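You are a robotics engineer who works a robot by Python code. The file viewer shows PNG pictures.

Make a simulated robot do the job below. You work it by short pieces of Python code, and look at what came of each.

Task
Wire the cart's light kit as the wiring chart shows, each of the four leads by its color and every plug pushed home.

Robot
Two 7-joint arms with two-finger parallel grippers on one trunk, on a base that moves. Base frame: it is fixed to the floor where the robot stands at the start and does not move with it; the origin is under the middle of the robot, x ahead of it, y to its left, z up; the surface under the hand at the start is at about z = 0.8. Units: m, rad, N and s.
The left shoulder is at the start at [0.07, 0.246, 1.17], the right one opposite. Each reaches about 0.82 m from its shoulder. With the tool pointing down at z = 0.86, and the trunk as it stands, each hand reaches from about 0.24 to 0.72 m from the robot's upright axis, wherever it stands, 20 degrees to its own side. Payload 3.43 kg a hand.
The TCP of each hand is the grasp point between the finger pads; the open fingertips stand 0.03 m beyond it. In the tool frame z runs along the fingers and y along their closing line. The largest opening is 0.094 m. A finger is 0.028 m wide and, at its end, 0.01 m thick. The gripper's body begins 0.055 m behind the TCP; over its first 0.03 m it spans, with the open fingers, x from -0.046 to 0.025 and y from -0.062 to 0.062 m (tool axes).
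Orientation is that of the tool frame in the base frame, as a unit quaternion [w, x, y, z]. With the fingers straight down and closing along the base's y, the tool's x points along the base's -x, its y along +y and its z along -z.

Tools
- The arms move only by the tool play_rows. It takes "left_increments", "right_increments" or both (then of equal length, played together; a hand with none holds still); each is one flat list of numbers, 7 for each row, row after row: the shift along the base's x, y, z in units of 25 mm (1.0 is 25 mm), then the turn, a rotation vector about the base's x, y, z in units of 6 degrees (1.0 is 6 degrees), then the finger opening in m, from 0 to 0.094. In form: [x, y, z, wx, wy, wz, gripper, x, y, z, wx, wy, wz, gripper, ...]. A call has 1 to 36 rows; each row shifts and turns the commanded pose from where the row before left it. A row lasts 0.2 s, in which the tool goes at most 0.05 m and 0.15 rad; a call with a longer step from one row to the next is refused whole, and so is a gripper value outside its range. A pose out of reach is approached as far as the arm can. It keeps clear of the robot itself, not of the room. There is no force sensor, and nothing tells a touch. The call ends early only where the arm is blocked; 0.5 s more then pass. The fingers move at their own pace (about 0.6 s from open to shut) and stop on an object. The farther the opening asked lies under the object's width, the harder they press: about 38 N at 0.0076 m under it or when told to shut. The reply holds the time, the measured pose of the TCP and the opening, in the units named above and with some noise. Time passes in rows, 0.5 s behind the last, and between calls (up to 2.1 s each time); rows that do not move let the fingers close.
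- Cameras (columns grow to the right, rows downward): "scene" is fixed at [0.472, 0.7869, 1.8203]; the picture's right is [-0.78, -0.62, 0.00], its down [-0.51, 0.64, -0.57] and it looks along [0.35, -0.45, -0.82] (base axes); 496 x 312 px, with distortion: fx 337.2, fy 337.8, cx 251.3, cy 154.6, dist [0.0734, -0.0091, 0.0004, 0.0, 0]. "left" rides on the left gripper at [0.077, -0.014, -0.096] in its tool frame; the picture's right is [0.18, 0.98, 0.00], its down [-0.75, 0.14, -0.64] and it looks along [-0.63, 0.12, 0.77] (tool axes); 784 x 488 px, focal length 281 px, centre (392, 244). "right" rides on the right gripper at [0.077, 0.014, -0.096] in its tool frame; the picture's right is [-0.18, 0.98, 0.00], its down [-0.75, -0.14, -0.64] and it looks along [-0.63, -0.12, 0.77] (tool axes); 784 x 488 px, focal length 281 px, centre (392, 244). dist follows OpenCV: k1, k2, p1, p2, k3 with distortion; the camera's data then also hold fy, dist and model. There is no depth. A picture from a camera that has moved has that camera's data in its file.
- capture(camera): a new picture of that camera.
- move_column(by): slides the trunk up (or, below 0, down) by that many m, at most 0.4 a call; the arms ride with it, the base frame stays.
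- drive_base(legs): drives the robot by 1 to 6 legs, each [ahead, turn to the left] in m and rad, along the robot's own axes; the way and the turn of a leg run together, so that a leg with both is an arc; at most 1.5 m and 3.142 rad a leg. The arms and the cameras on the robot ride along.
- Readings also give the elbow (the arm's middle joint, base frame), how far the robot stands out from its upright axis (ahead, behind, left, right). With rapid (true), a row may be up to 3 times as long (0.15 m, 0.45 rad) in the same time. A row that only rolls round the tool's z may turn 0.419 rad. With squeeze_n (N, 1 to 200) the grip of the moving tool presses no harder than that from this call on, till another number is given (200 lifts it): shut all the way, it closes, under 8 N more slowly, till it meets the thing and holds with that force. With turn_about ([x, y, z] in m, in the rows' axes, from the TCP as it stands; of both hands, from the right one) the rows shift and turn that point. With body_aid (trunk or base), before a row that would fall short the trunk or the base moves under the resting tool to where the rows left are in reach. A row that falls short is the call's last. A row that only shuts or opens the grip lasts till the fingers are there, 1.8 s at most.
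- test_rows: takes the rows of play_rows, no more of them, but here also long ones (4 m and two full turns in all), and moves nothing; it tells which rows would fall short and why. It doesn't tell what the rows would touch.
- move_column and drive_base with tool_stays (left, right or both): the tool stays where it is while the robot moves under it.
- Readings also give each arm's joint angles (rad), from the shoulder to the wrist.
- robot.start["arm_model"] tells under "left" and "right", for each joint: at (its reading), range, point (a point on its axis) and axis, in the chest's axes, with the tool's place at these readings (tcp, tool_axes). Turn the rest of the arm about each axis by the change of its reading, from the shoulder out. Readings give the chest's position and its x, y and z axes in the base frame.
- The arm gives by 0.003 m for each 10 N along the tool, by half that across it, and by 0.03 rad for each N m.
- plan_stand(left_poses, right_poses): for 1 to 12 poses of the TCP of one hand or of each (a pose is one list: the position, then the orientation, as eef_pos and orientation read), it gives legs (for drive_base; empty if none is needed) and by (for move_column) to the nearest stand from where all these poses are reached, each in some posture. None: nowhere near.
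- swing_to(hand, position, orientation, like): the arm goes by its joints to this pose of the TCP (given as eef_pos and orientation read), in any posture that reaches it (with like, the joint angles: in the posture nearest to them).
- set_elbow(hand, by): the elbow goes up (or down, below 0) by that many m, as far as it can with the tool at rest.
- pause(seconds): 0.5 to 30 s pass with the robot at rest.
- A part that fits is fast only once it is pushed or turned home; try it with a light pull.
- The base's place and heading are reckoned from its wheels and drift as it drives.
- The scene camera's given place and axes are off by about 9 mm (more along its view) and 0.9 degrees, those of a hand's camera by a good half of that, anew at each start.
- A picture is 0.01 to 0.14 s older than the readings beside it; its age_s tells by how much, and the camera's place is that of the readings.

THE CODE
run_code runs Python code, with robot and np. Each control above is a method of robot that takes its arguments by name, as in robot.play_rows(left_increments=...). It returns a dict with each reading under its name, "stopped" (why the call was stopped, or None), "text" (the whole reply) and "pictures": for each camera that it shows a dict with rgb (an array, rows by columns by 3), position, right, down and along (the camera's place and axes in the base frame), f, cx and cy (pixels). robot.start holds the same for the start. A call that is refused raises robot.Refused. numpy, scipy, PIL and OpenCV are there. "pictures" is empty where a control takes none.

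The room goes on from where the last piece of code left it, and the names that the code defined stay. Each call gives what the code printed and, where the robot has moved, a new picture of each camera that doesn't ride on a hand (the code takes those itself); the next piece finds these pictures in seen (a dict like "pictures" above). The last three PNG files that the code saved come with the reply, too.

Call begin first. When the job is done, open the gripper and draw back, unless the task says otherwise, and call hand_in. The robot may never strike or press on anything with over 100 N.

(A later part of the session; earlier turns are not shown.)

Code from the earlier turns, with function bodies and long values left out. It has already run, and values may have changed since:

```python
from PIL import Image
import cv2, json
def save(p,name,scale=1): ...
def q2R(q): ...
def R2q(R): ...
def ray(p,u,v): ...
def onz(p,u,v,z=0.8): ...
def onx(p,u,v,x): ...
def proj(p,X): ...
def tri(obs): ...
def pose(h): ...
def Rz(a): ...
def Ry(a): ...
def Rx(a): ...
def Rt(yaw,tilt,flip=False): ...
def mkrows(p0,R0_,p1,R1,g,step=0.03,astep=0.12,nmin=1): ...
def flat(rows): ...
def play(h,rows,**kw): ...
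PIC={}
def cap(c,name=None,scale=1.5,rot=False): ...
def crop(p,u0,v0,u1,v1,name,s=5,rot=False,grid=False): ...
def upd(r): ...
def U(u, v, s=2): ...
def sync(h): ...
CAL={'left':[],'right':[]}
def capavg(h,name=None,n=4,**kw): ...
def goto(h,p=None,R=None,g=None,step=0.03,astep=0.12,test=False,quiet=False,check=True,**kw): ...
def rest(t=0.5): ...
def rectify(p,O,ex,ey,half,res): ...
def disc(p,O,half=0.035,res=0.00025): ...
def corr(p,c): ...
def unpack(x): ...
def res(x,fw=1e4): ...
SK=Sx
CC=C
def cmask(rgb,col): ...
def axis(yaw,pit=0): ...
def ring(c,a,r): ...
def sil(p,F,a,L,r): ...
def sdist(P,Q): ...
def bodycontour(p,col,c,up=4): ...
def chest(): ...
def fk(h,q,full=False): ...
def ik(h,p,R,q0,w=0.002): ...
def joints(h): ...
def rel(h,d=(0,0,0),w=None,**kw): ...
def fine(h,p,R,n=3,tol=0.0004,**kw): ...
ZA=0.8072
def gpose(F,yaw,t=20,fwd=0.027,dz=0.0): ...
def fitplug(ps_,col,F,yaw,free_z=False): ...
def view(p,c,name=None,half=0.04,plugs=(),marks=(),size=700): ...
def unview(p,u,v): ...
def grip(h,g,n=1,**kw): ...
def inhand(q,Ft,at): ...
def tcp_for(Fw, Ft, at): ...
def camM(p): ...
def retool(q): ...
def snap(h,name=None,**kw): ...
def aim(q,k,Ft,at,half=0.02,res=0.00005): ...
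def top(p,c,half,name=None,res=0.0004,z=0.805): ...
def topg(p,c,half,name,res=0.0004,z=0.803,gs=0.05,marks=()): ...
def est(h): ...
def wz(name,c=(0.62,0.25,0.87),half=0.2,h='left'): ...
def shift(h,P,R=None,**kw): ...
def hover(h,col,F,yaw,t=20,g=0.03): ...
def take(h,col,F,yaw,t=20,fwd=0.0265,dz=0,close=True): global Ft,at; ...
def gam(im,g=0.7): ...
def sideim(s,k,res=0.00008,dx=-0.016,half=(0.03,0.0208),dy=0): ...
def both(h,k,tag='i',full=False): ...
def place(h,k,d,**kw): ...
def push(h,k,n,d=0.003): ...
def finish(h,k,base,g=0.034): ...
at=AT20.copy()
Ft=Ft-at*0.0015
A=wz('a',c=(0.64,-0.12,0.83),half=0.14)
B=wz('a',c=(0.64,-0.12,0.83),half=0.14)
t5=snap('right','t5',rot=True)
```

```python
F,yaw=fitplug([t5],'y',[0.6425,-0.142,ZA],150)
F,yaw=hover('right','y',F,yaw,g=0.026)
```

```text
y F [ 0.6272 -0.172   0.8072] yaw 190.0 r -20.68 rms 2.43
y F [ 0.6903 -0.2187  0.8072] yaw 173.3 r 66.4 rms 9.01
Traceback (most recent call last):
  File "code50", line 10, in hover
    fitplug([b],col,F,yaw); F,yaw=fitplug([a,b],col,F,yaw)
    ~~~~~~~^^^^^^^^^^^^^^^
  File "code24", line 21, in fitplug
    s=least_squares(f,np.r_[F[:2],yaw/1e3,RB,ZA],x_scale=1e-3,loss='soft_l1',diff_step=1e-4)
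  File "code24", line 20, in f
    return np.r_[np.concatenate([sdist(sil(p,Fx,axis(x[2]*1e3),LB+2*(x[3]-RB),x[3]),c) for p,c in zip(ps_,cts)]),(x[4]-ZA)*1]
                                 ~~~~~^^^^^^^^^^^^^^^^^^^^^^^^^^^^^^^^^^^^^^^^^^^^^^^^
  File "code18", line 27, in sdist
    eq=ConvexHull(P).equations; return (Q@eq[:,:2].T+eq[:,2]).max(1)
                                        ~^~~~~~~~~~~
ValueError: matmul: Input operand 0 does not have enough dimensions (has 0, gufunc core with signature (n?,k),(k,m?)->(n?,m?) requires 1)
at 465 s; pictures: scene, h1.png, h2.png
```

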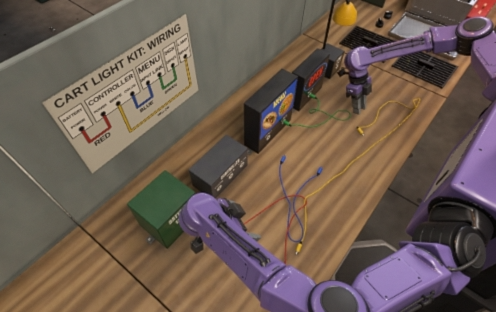

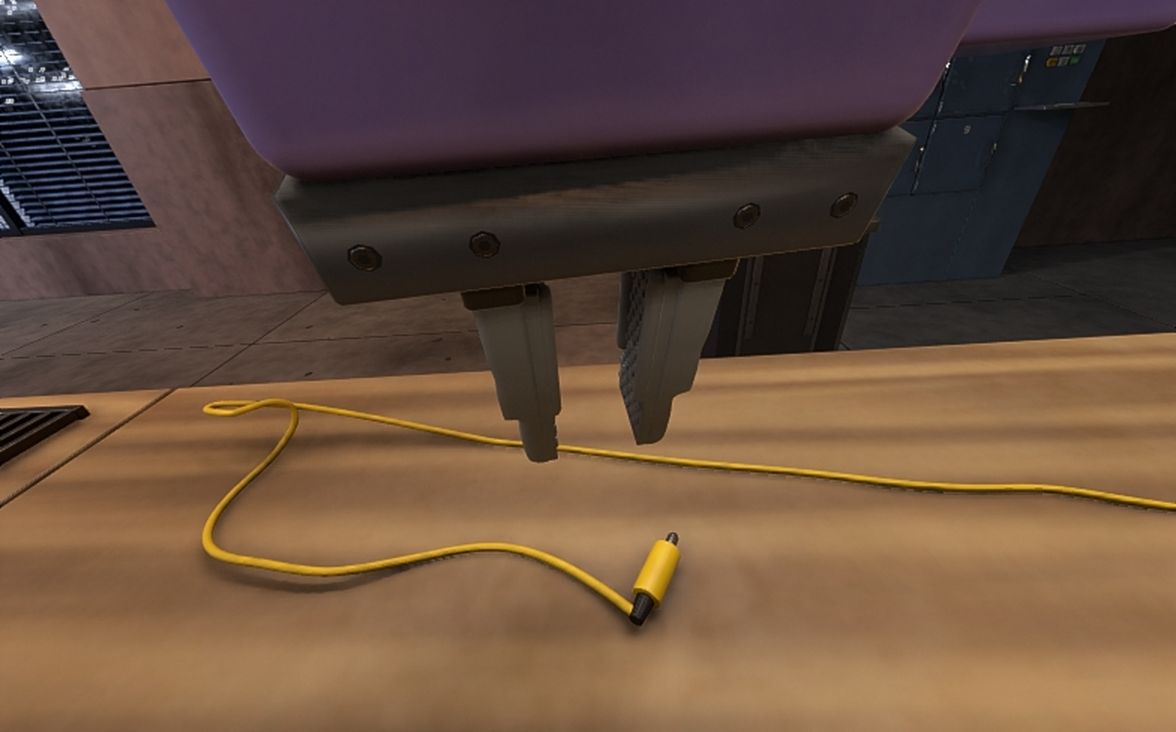

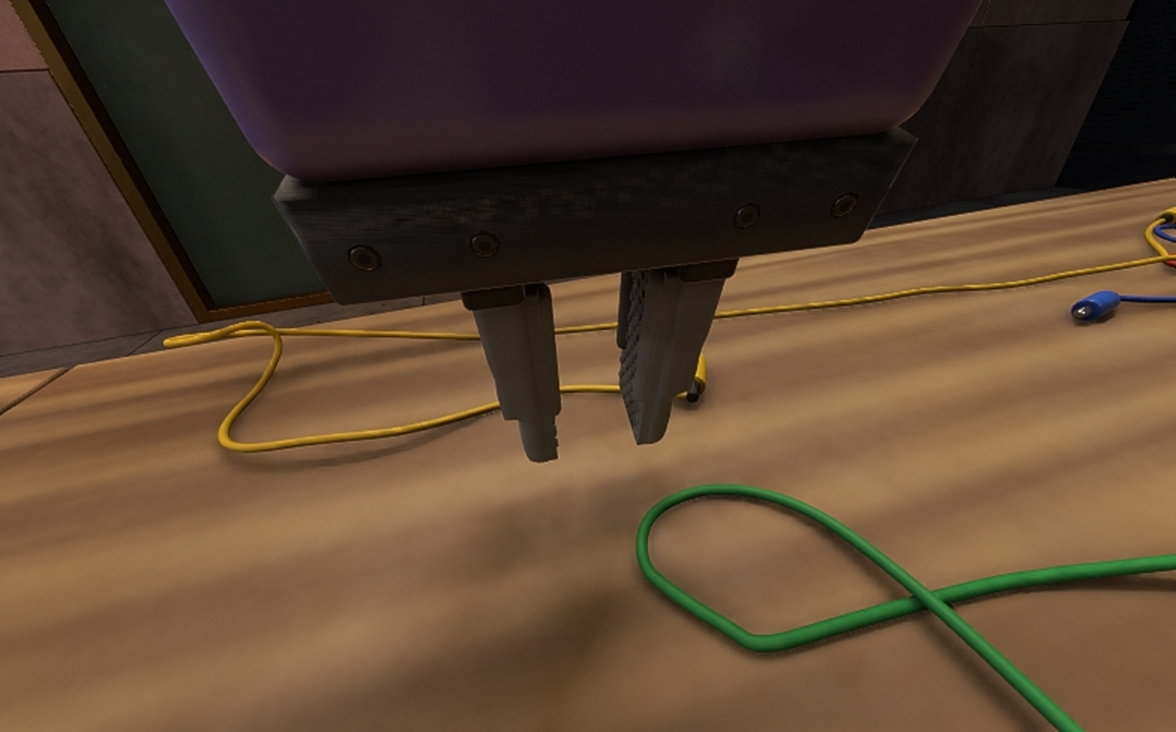

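```python
rel('right',[0,0,0.05],quiet=True)
for q,c in ((t5,[0.654,-0.149,0.812]),(PIC['h1'],[0.654,-0.149,0.812])):
    uv=np.round(proj(q,c)).astype(int); hsv=cv2.cvtColor(q['rgb'],cv2.COLOR_RGB2HSV)
    print(hsv[uv[1],uv[0]-14:uv[0]+15:2].T)
_cm=cmask
def cmask(rgb,col):
    hsv=cv2.cvtColor(rgb,cv2.COLOR_RGB2HSV).astype(int); H,Sa,V=hsv[...,0],hsv[...,1],hsv[...,2]
    if col=='y': return (H>=18)&(H<32)&(Sa>150)&(V>60)
    if col=='g': return (H>35)&(H<90)&(Sa>70)&(V>20)
    return _cm(rgb,col)
_fp=fitplug
def fitplug(ps_,col,F,yaw,free_z=False,lim=0.008):
    F1,y1=_fp(ps_,col,F,yaw,free_z)
    if np.linalg.norm(F1[:2]-np.array(F)[:2])>lim or abs(y1-yaw)>15: raise RuntimeError('fit too far')
    return F1,y1
F,yaw=fitplug([t5],'y',[0.6425,-0.142,ZA],150)
F,yaw=fitplug([t5,PIC['h1']],'y',F,yaw)
```

```text
[[ 14  14  14  17  21  22  22  22  22  22  22  21  18  14  14]
 [121 121 121 178 199 222 195 160 174 209 224 210 167 119 119]
 [126 122 120 116 192 215 228 242 233 216 195 153  99 120 135]]
[[ 17  21  22  22  22  21  21  21  22  22  22  21  16  15  15]
 [140 218 236 231 218 188 174 176 198 215 221 186 132 109 112]
 [124 145 175 195 209 226 235 240 234 233 224 193 141 145 146]]
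y F [ 0.6438 -0.142   0.8072] yaw 149.8 r 6.79 rms 0.37
y F [ 0.6442 -0.1429  0.8072] yaw 149.8 r 6.46 rms 0.79
at 466 s; pictures: scene
```

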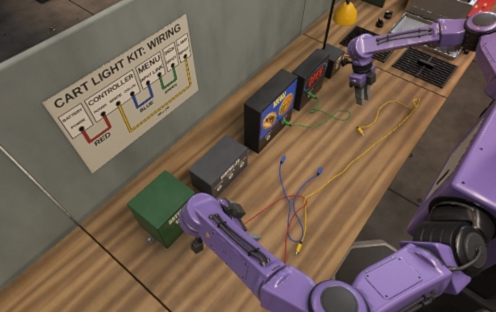

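```python
F,yaw=hover('right','y',F,yaw,g=0.026)
```

```text
y F [ 0.6448 -0.1418  0.8072] yaw 150.0 r 6.65 rms 0.78
y F [ 0.6443 -0.1415  0.8072] yaw 149.9 r 6.58 rms 1.0
y F [ 0.6446 -0.1417  0.8072] yaw 150.0 r 6.62 rms 0.91
at 469 s; pictures: scene, h1.png, h2.png, v.png
```

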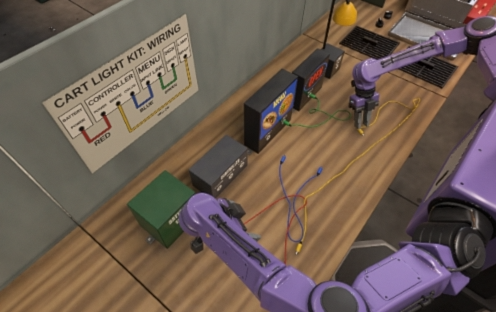

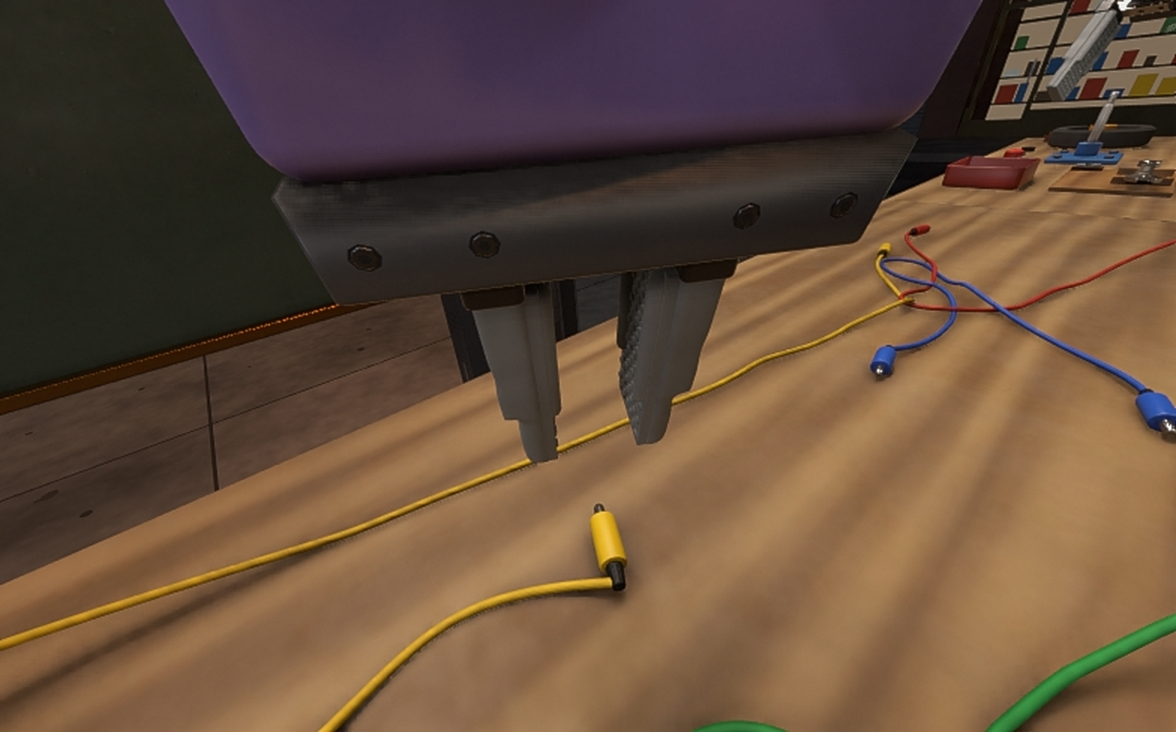

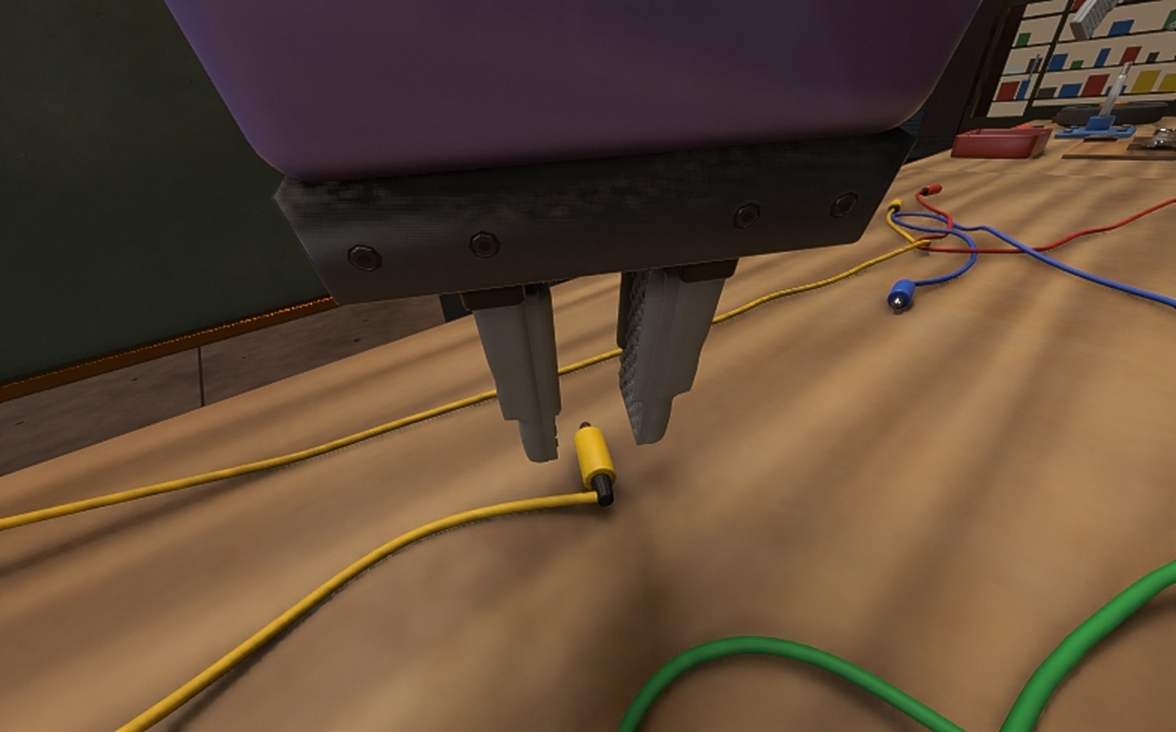

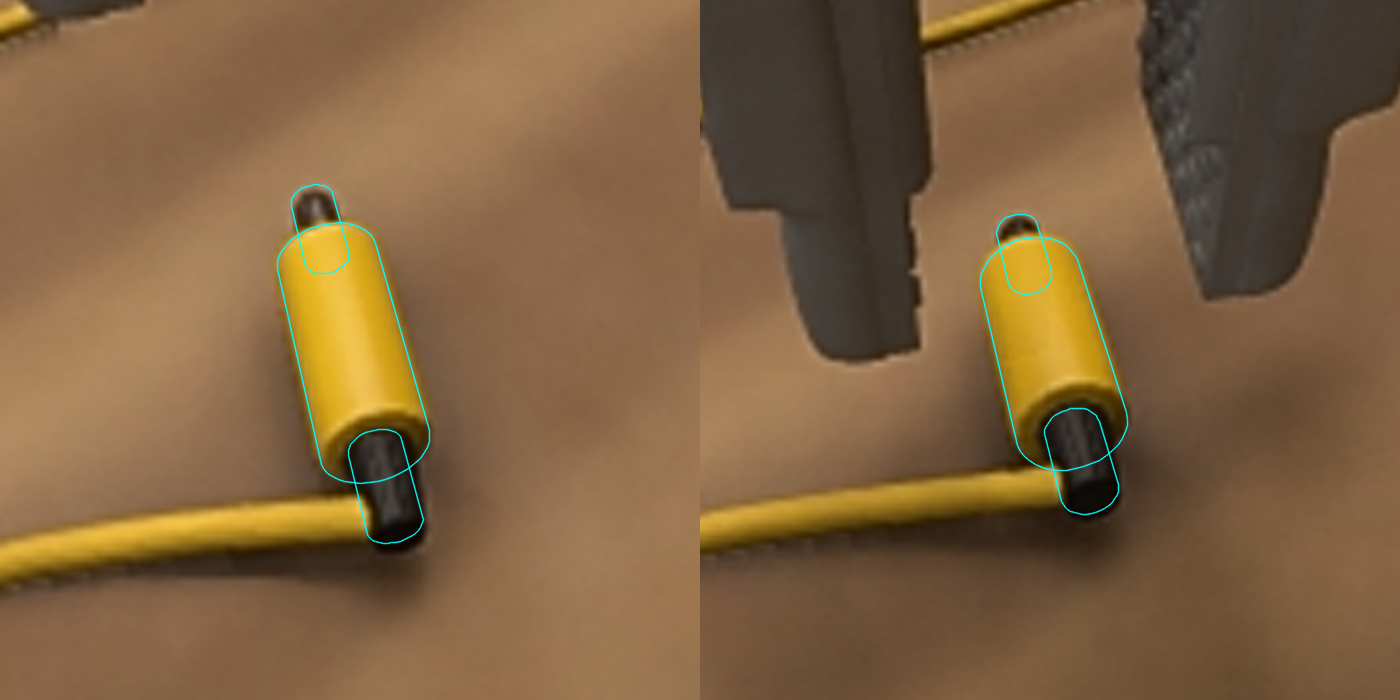

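```python
F=(F+np.array([0.6438,-0.142,ZA]))/2
P,R=gpose(F,yaw,fwd=0.027)
shift('right',P+axis(yaw)*0.009+[0,0,0.010],R,step=0.008,quiet=True)
shift('right',P+axis(yaw)*0.009,R,step=0.003,quiet=True)
shift('right',P,R,step=0.002,quiet=True); rest()
print(np.round((est('right')-P)*1000,1))
a=snap('right','h1',rot=True)
F0,y0=fitplug([a],'y',F,yaw); print(a['tR'].T@(F0-a['tp']),a['tR'].T@axis(y0))
view(a,F0-axis(y0)*0.013,'v',plugs=[(F0,axis(y0))]);
```

```text
[ 0.3 -0.4 -0.3]
y F [ 0.6459 -0.1424  0.8072] yaw 150.5 r 6.55 rms 1.0
[-0.0153 -0.0007  0.0332] [-0.9411  0.0095  0.3381]
at 473 s; pictures: scene, h1.png, v.png
```

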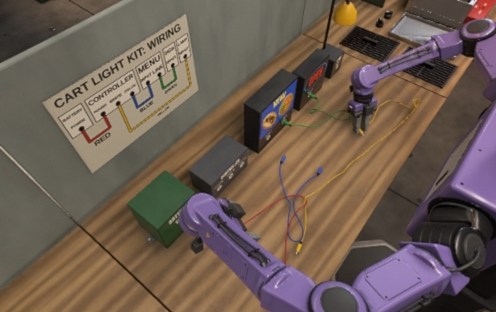

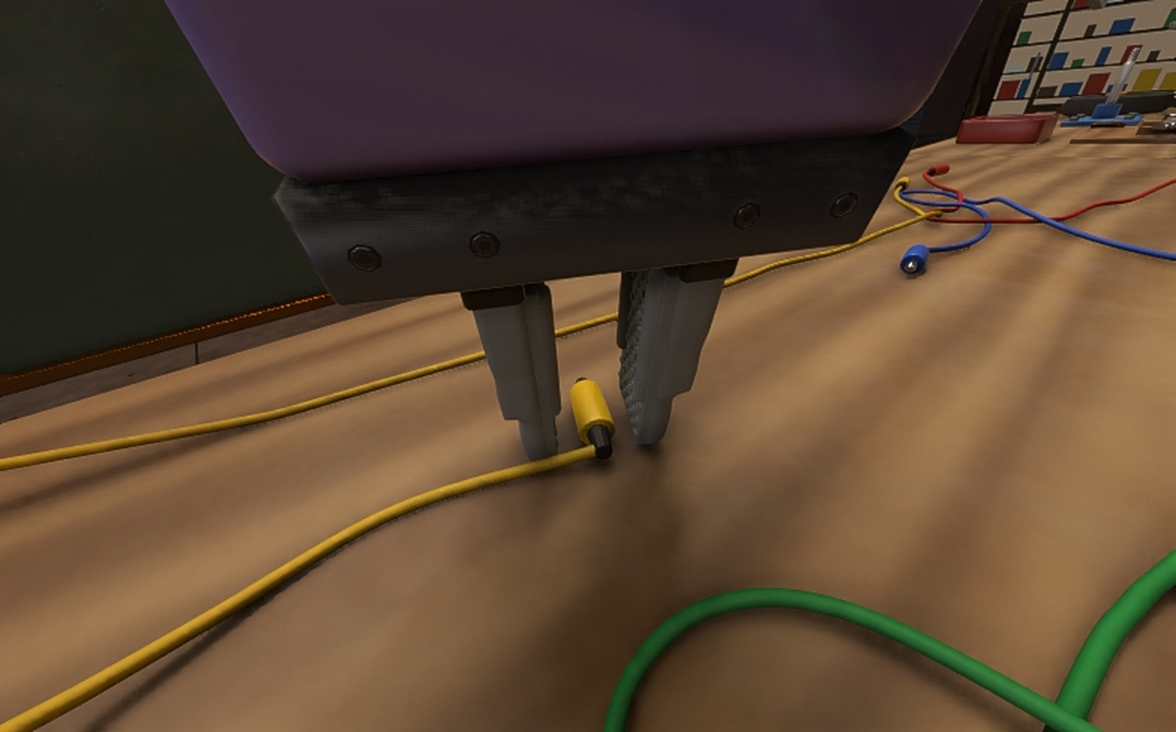

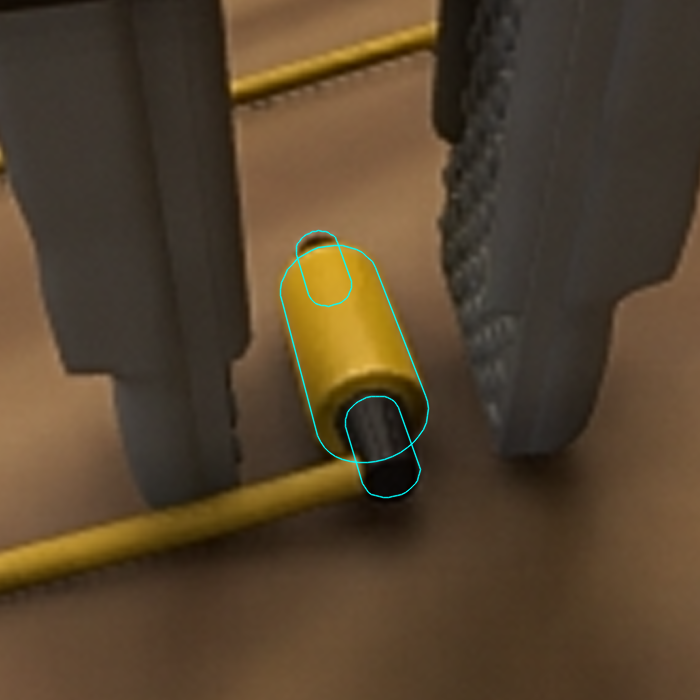

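```python
def closeup(h,col,F,yaw,lift=0.035):
    global Ft,at
    a=snap(h); F0,y0=fitplug([a],col,F,yaw)
    Fa=a['tR'].T@(F0-a['tp']); aa=a['tR'].T@axis(y0); print('in tool',Fa,aa,'fwd',Fa@aa)
    Ft=Fa*[1,0,1]; at=aa*[1,0,1]; at/=np.linalg.norm(at); L=[a]
    grip(h,0.017); grip(h,0.0,3); L.append(snap(h))
    rel(h,[0,0,lift],step=0.01); rest(); L.append(snap(h,'lift',rot=True))
    Image.fromarray(np.hstack([gam(view(q,inhand(q,Ft-at*0.013,at)[0],plugs=[inhand(q,Ft,at)],size=520,half=0.03),0.8) for q in L])).save('v.png')
    return L
rel('right',-axis(yaw)*0.0015,quiet=True); rest()
L=closeup('right','y',F0,y0)
```

```text
y F [ 0.6455 -0.1437  0.8072] yaw 150.6 r 6.47 rms 1.24
in tool [-0.0161 -0.0006  0.0329] [-0.9409  0.0112  0.3385] fwd 0.0262535414193973
right gap 0.0174 [ 0.6691 -0.1575  0.8344]
right gap 0.0116 [ 0.6694 -0.1573  0.8341]
right at [ 0.6696 -0.1568  0.8676] err [ 2.6 -4.2  8.2] ang [ 0.1  -0.23  0.29] gap 0.0116
at 478 s; pictures: scene, lift.png, v.png
```

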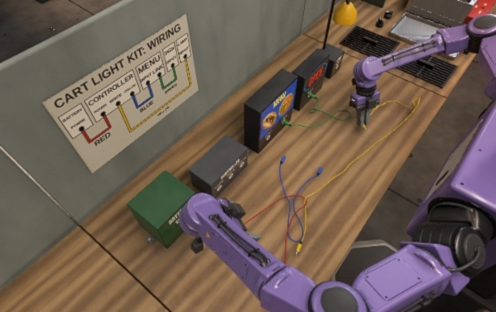

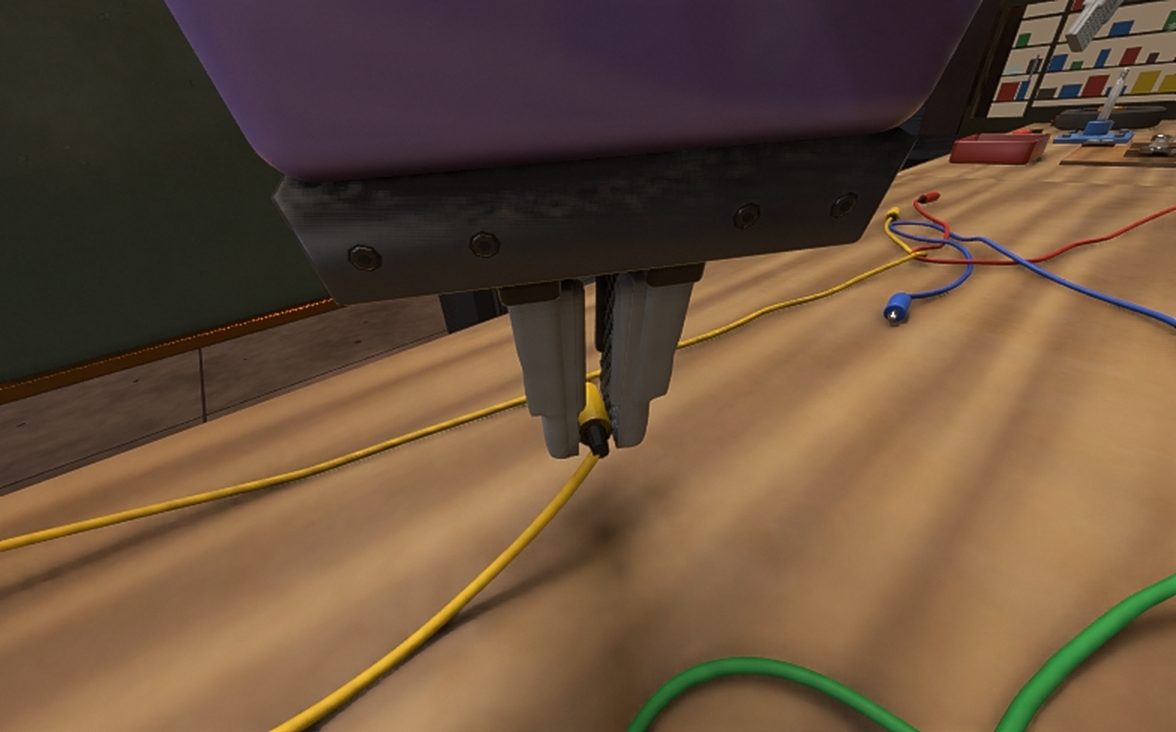

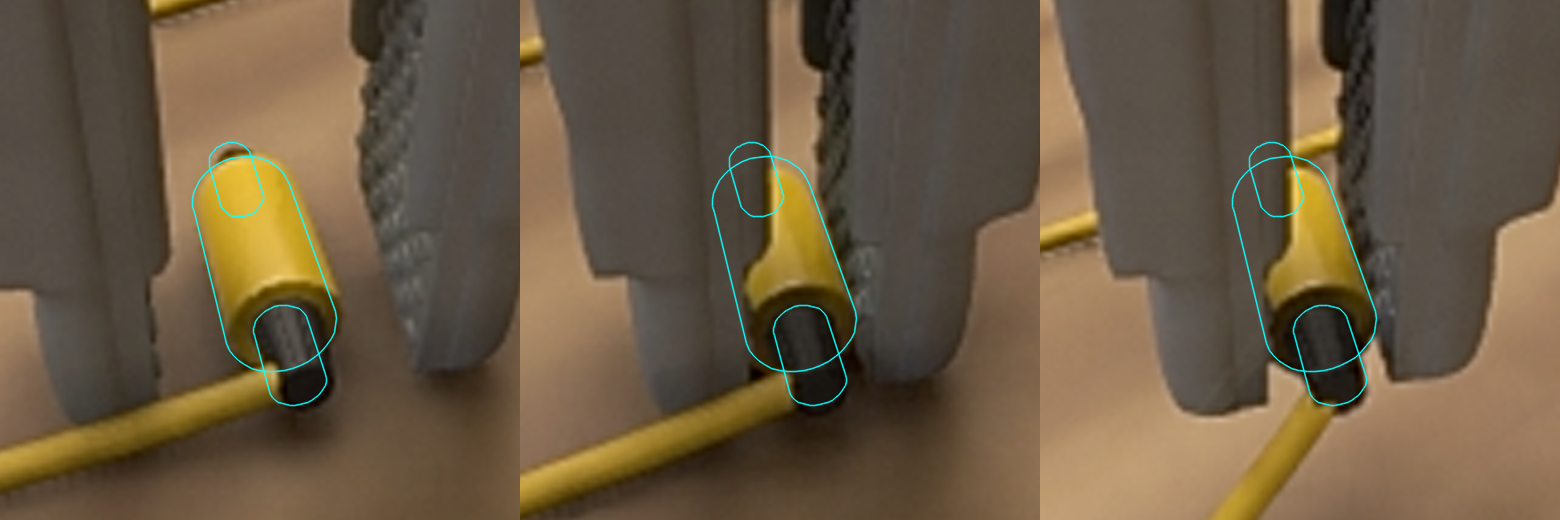

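```python
def ony(p,u,v,y):
    o,d=ray(p,u,v); return o+d*(y-o[1])/d[1]
print('front rim from w2',ony(PIC['w2'],*U(87,83,1.5),-0.378))
k6=corr(CAL['left'][6],CC['left']); k2=corr(CAL['left'][2],CC['left'])
print('back rim',ony(k6,*U(715,90,1),-0.36),ony(k2,*U(725,125,1),-0.37))
Ft=Ft+L[0]['tR'].T@np.array([0,0,-0.0007])
goto('right',[0.68,-0.22,0.90],Rt(110,20),step=0.012,astep=0.08,quiet=True)
goto('right',[0.72,-0.33,0.90],Rt(40,20),step=0.012,astep=0.08,quiet=True)
P,R=tcp_for(SK['lp']-[0.09,0,0],Ft,at)
goto('right',P,R,step=0.012,astep=0.08)
for Pl,Rl in (([0.76,-0.15,0.93],Rt(-70,35)),([0.74,-0.12,0.93],Rt(-68,35)),([0.74,-0.08,0.93],Rt(-68,35)),([0.74,-0.04,0.93],Rt(-68,35))):
    if goto('left',Pl,Rl,test=True): break
print(Pl)
goto('left',Pl,Rl); rest(); w=snap('left','w',rot=True)
```

```text
front rim from w2 [ 0.8814 -0.378   1.0612]
back rim [ 0.9673 -0.36    1.0647] [ 0.967  -0.37    1.0635]
right at [ 0.786  -0.382   0.8817] err [ 0.3 -4.2 10.3] ang [-0.04 -0.02  0.23] gap 0.0117
every row is in reach
[0.76, -0.15, 0.93]
left at [ 0.7576 -0.1477  0.9304] err [-2.4  2.3  0.4] ang [ 0.13  0.17 -0.31] gap 0.0931
at 493 s; pictures: scene, w.png
```

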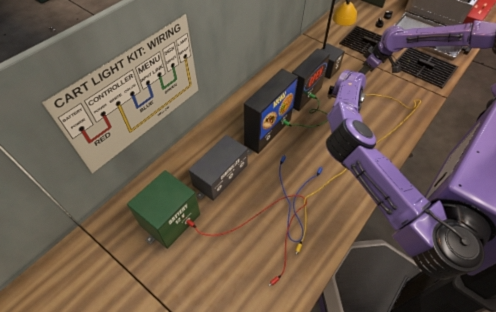

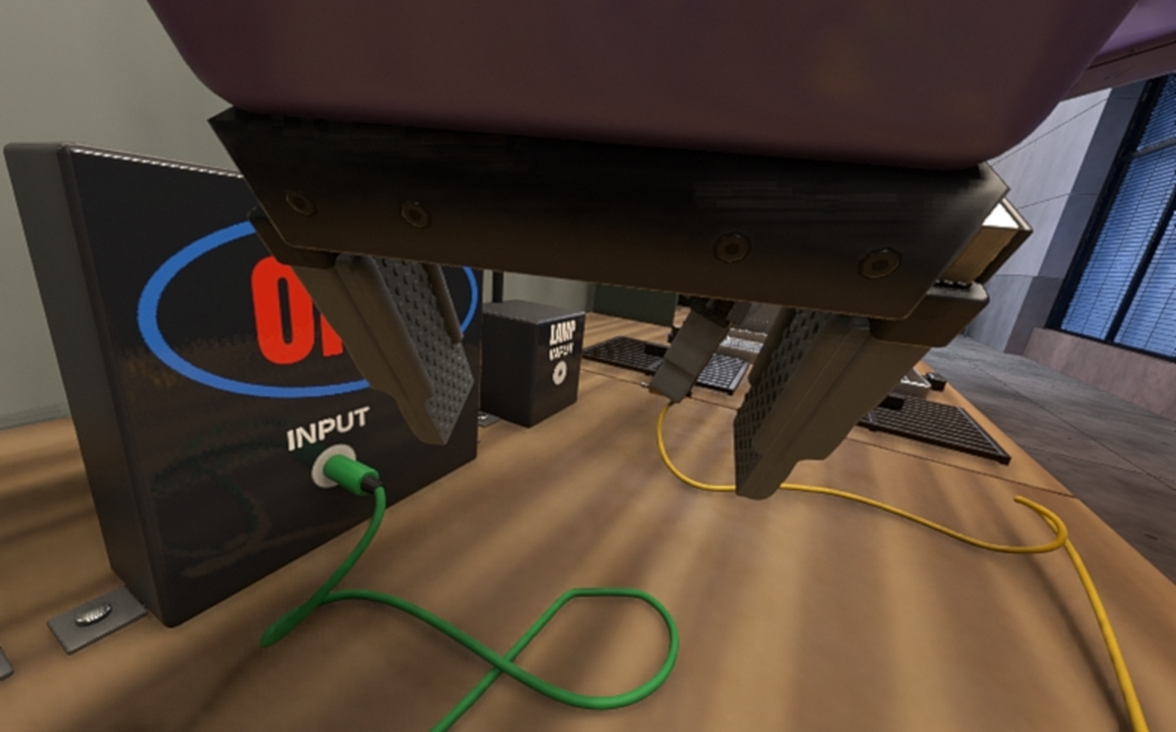

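```python
place('right','lp',0.04,step=0.01)
goto('left',[0.78,-0.10,1.10],Rt(-75,50)); rest(); w=snap('left','w',rot=True)
im=rectify(w,[0.85,-0.378,1.03],[1,0,0],[0,0,-1],(0.15,0.15),0.0004); Image.fromarray(im).save('v.png')
```

```text
right at [ 0.8357 -0.3764  0.8717] err [ 0.5 -3.9 10.4] ang [-0.08 -0.05  0.45] gap 0.0116
left at [ 0.7828 -0.0967  1.0993] err [ 2.8  3.3 -0.7] ang [ 0.26  0.04 -0.39] gap 0.0931
at 497 s; pictures: scene, w.png, v.png
```

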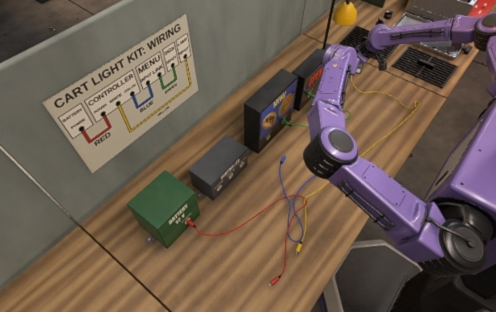

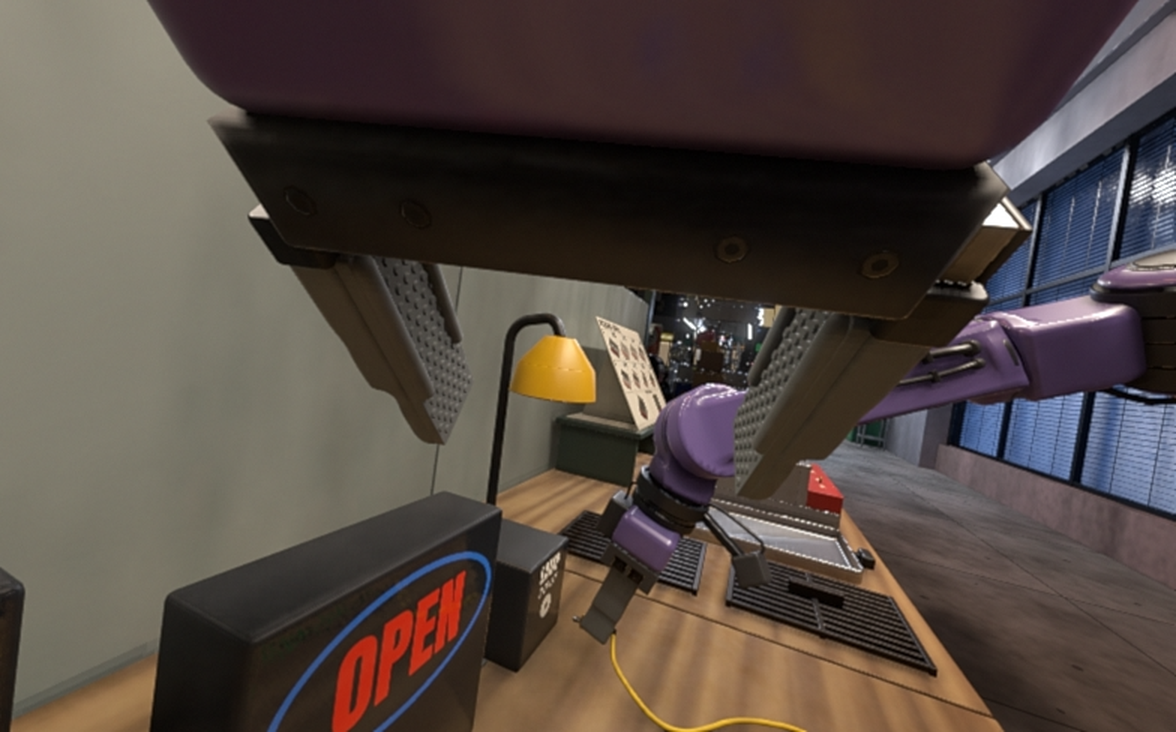

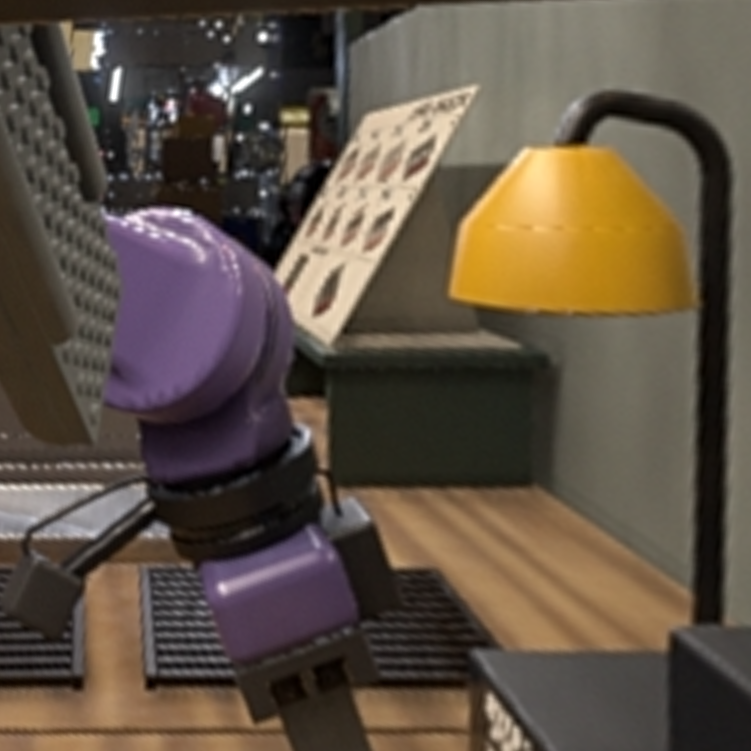

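```python
goto('left',[0.77,-0.16,0.93],Rt(-70,35))
place('right','lp',0.024,step=0.01,quiet=True); place('right','lp',0.015,step=0.005,quiet=True); rest()
l,s=both('right','lp',full=True)
```

```text
left at [ 0.7688 -0.159   0.9281] err [-1.2  1.  -1.9] ang [ 0.27 -0.07 -0.33] gap 0.0931
F-socket mm cam [-15.8  -1.7   0.3] tcp [-17.5  -0.8   0.3] axis [ 0.1 -0.1] lag [-0.5 -3.8 10.3] gap 0.0116
at 501 s; pictures: scene, i_own.png, i_side.png, i.png
```

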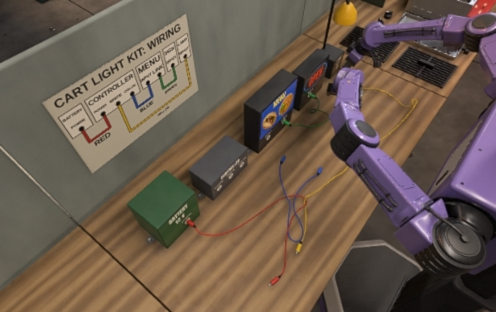

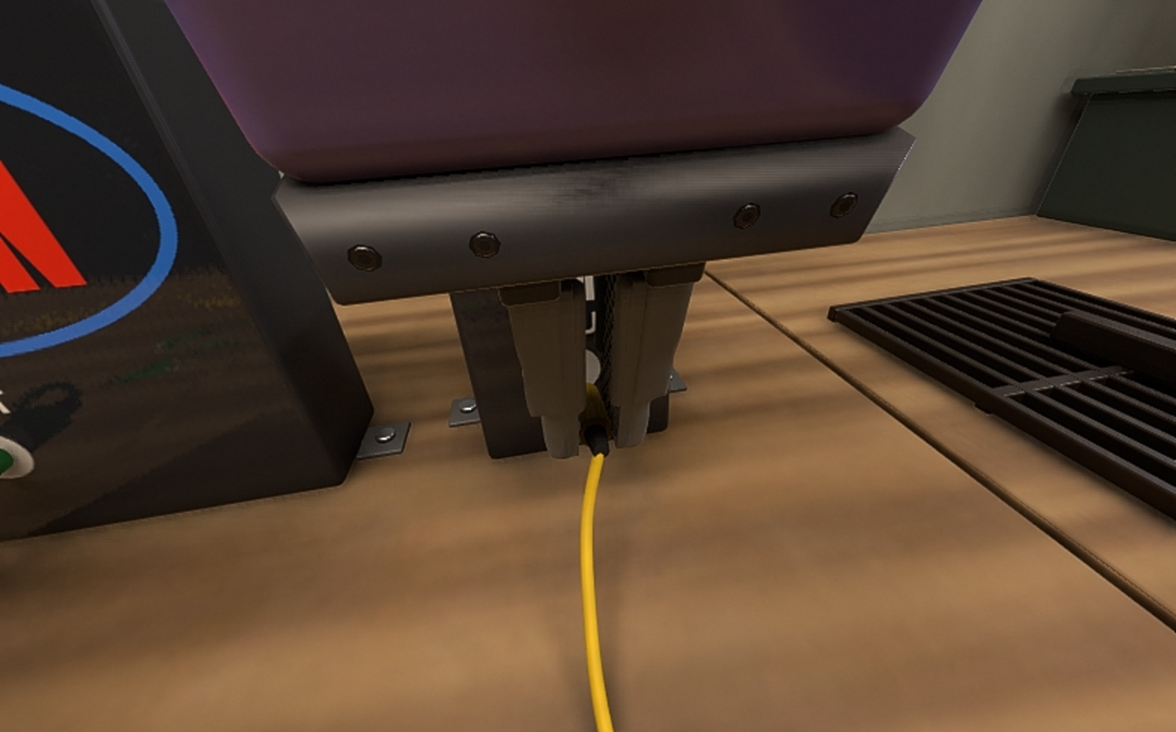

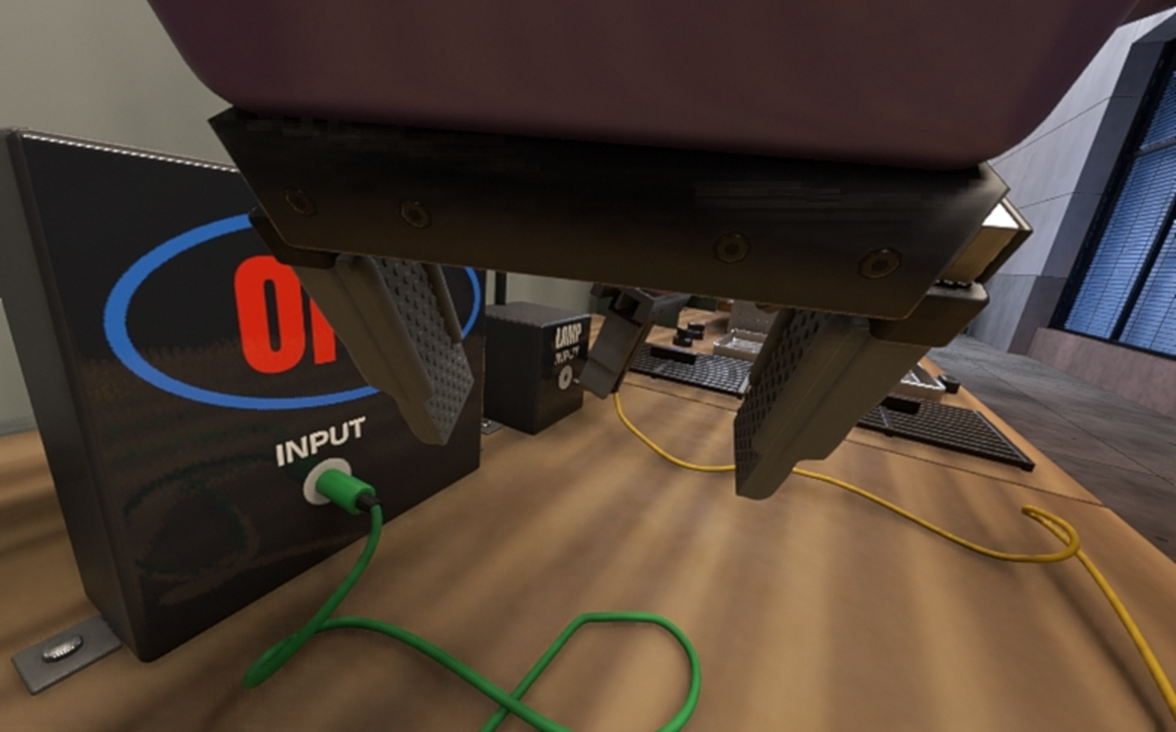

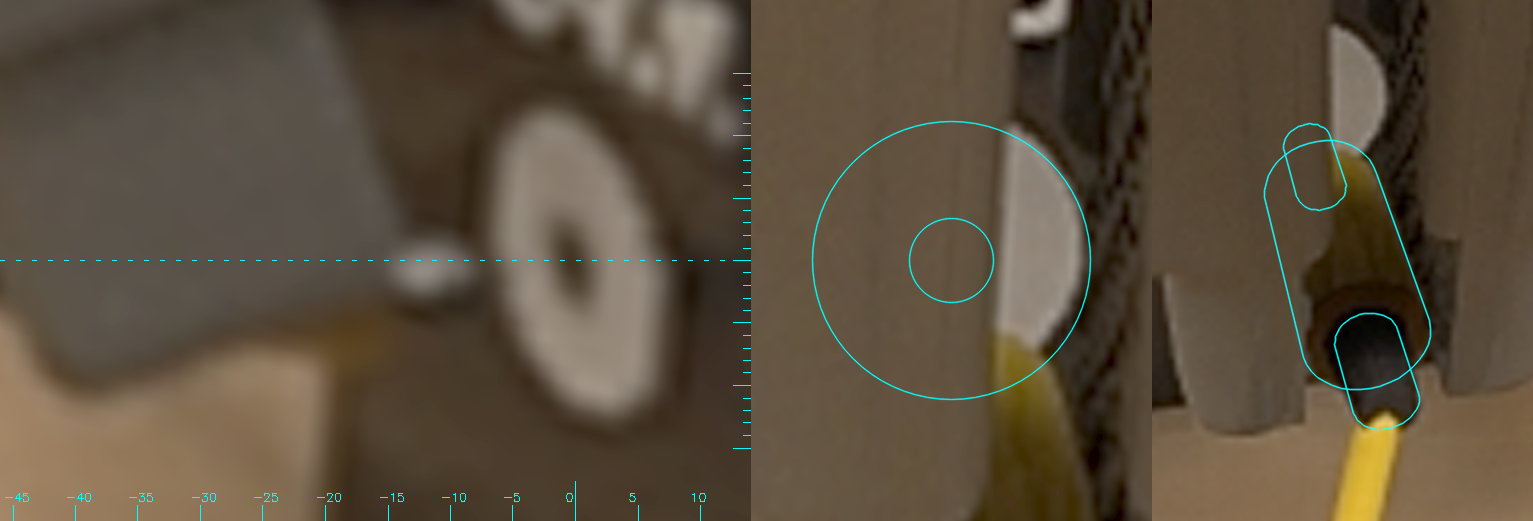

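```python
rel('right',[0.005,0.0009,0.0011],step=0.002,quiet=True); l,s=both('right','lp','i1')
rel('right',[0.006,0,0],step=0.0015,quiet=True); l,s=both('right','lp','i2')
```

```text
F-socket mm cam [-10.2  -0.8   1.3] tcp [-11.8   0.6   0.6] axis [ 0.1 -0.1] lag [ 0.2 -3.5  9.9] gap 0.0116
F-socket mm cam [-6.7 -1.6  2.1] tcp [-6.1 -0.8  1.5] axis [ 0.2 -0.3] lag [-1.2 -4.6 10.8] gap 0.0116
at 503 s; pictures: scene, i1.png, i2.png
```

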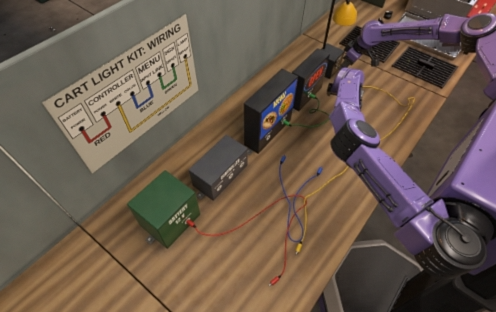

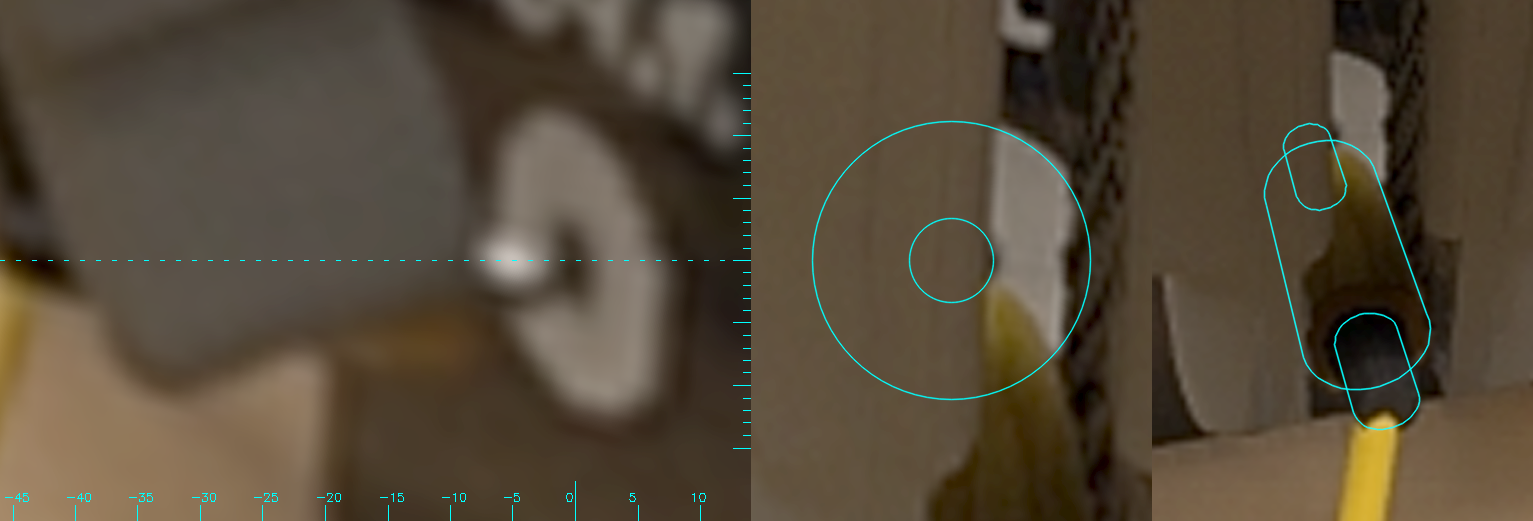

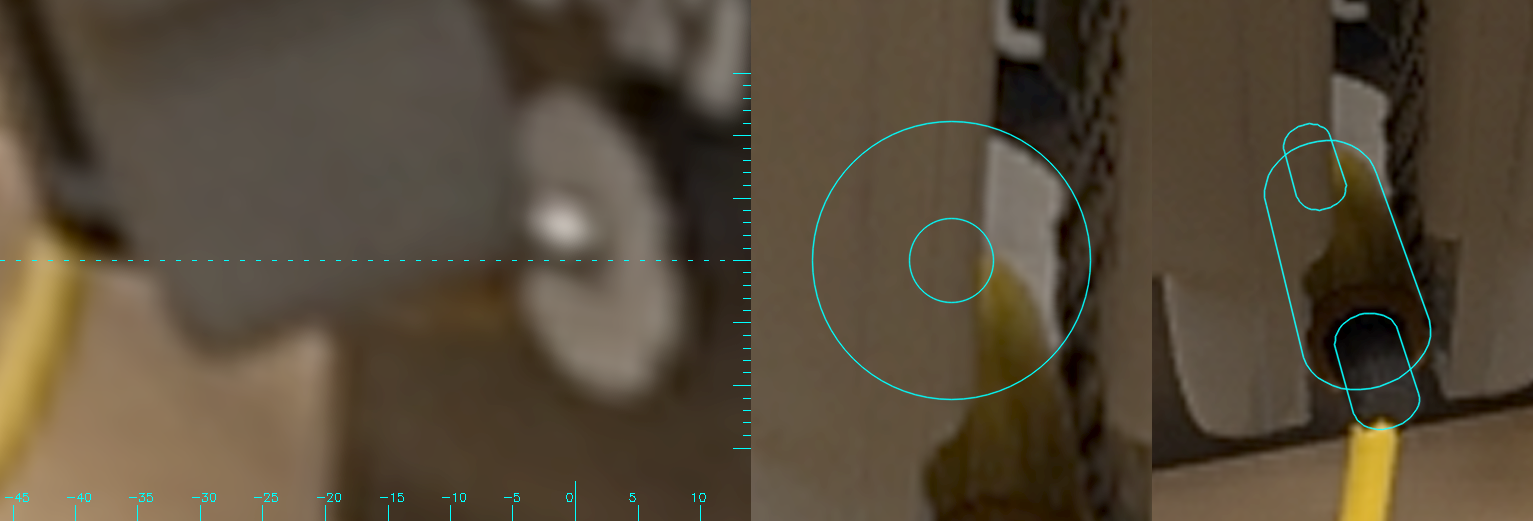

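```python
rel('right',[0.003,0,0],step=0.001,quiet=True)
l,s=push('right','lp',3)
```

```text
F-socket mm cam [-2.8 -1.   1.5] tcp [-3.1 -0.4  2.1] axis [ 0.3 -0.8] lag [-3.5 -4.2 11. ] gap 0.0116
F-socket mm cam [-0.7 -0.1  1.4] tcp [-0.4 -0.9  2.3] axis [ 0.1 -0.8] lag [-4.1 -3.9 11. ] gap 0.0116
F-socket mm cam [-0.7 -0.5  1. ] tcp [-0.3 -0.8  2.3] axis [ 0.4 -1. ] lag [-6.9 -4.2 11. ] gap 0.0116
at 507 s; pictures: scene, i1.png, i2.png, i3.png
```

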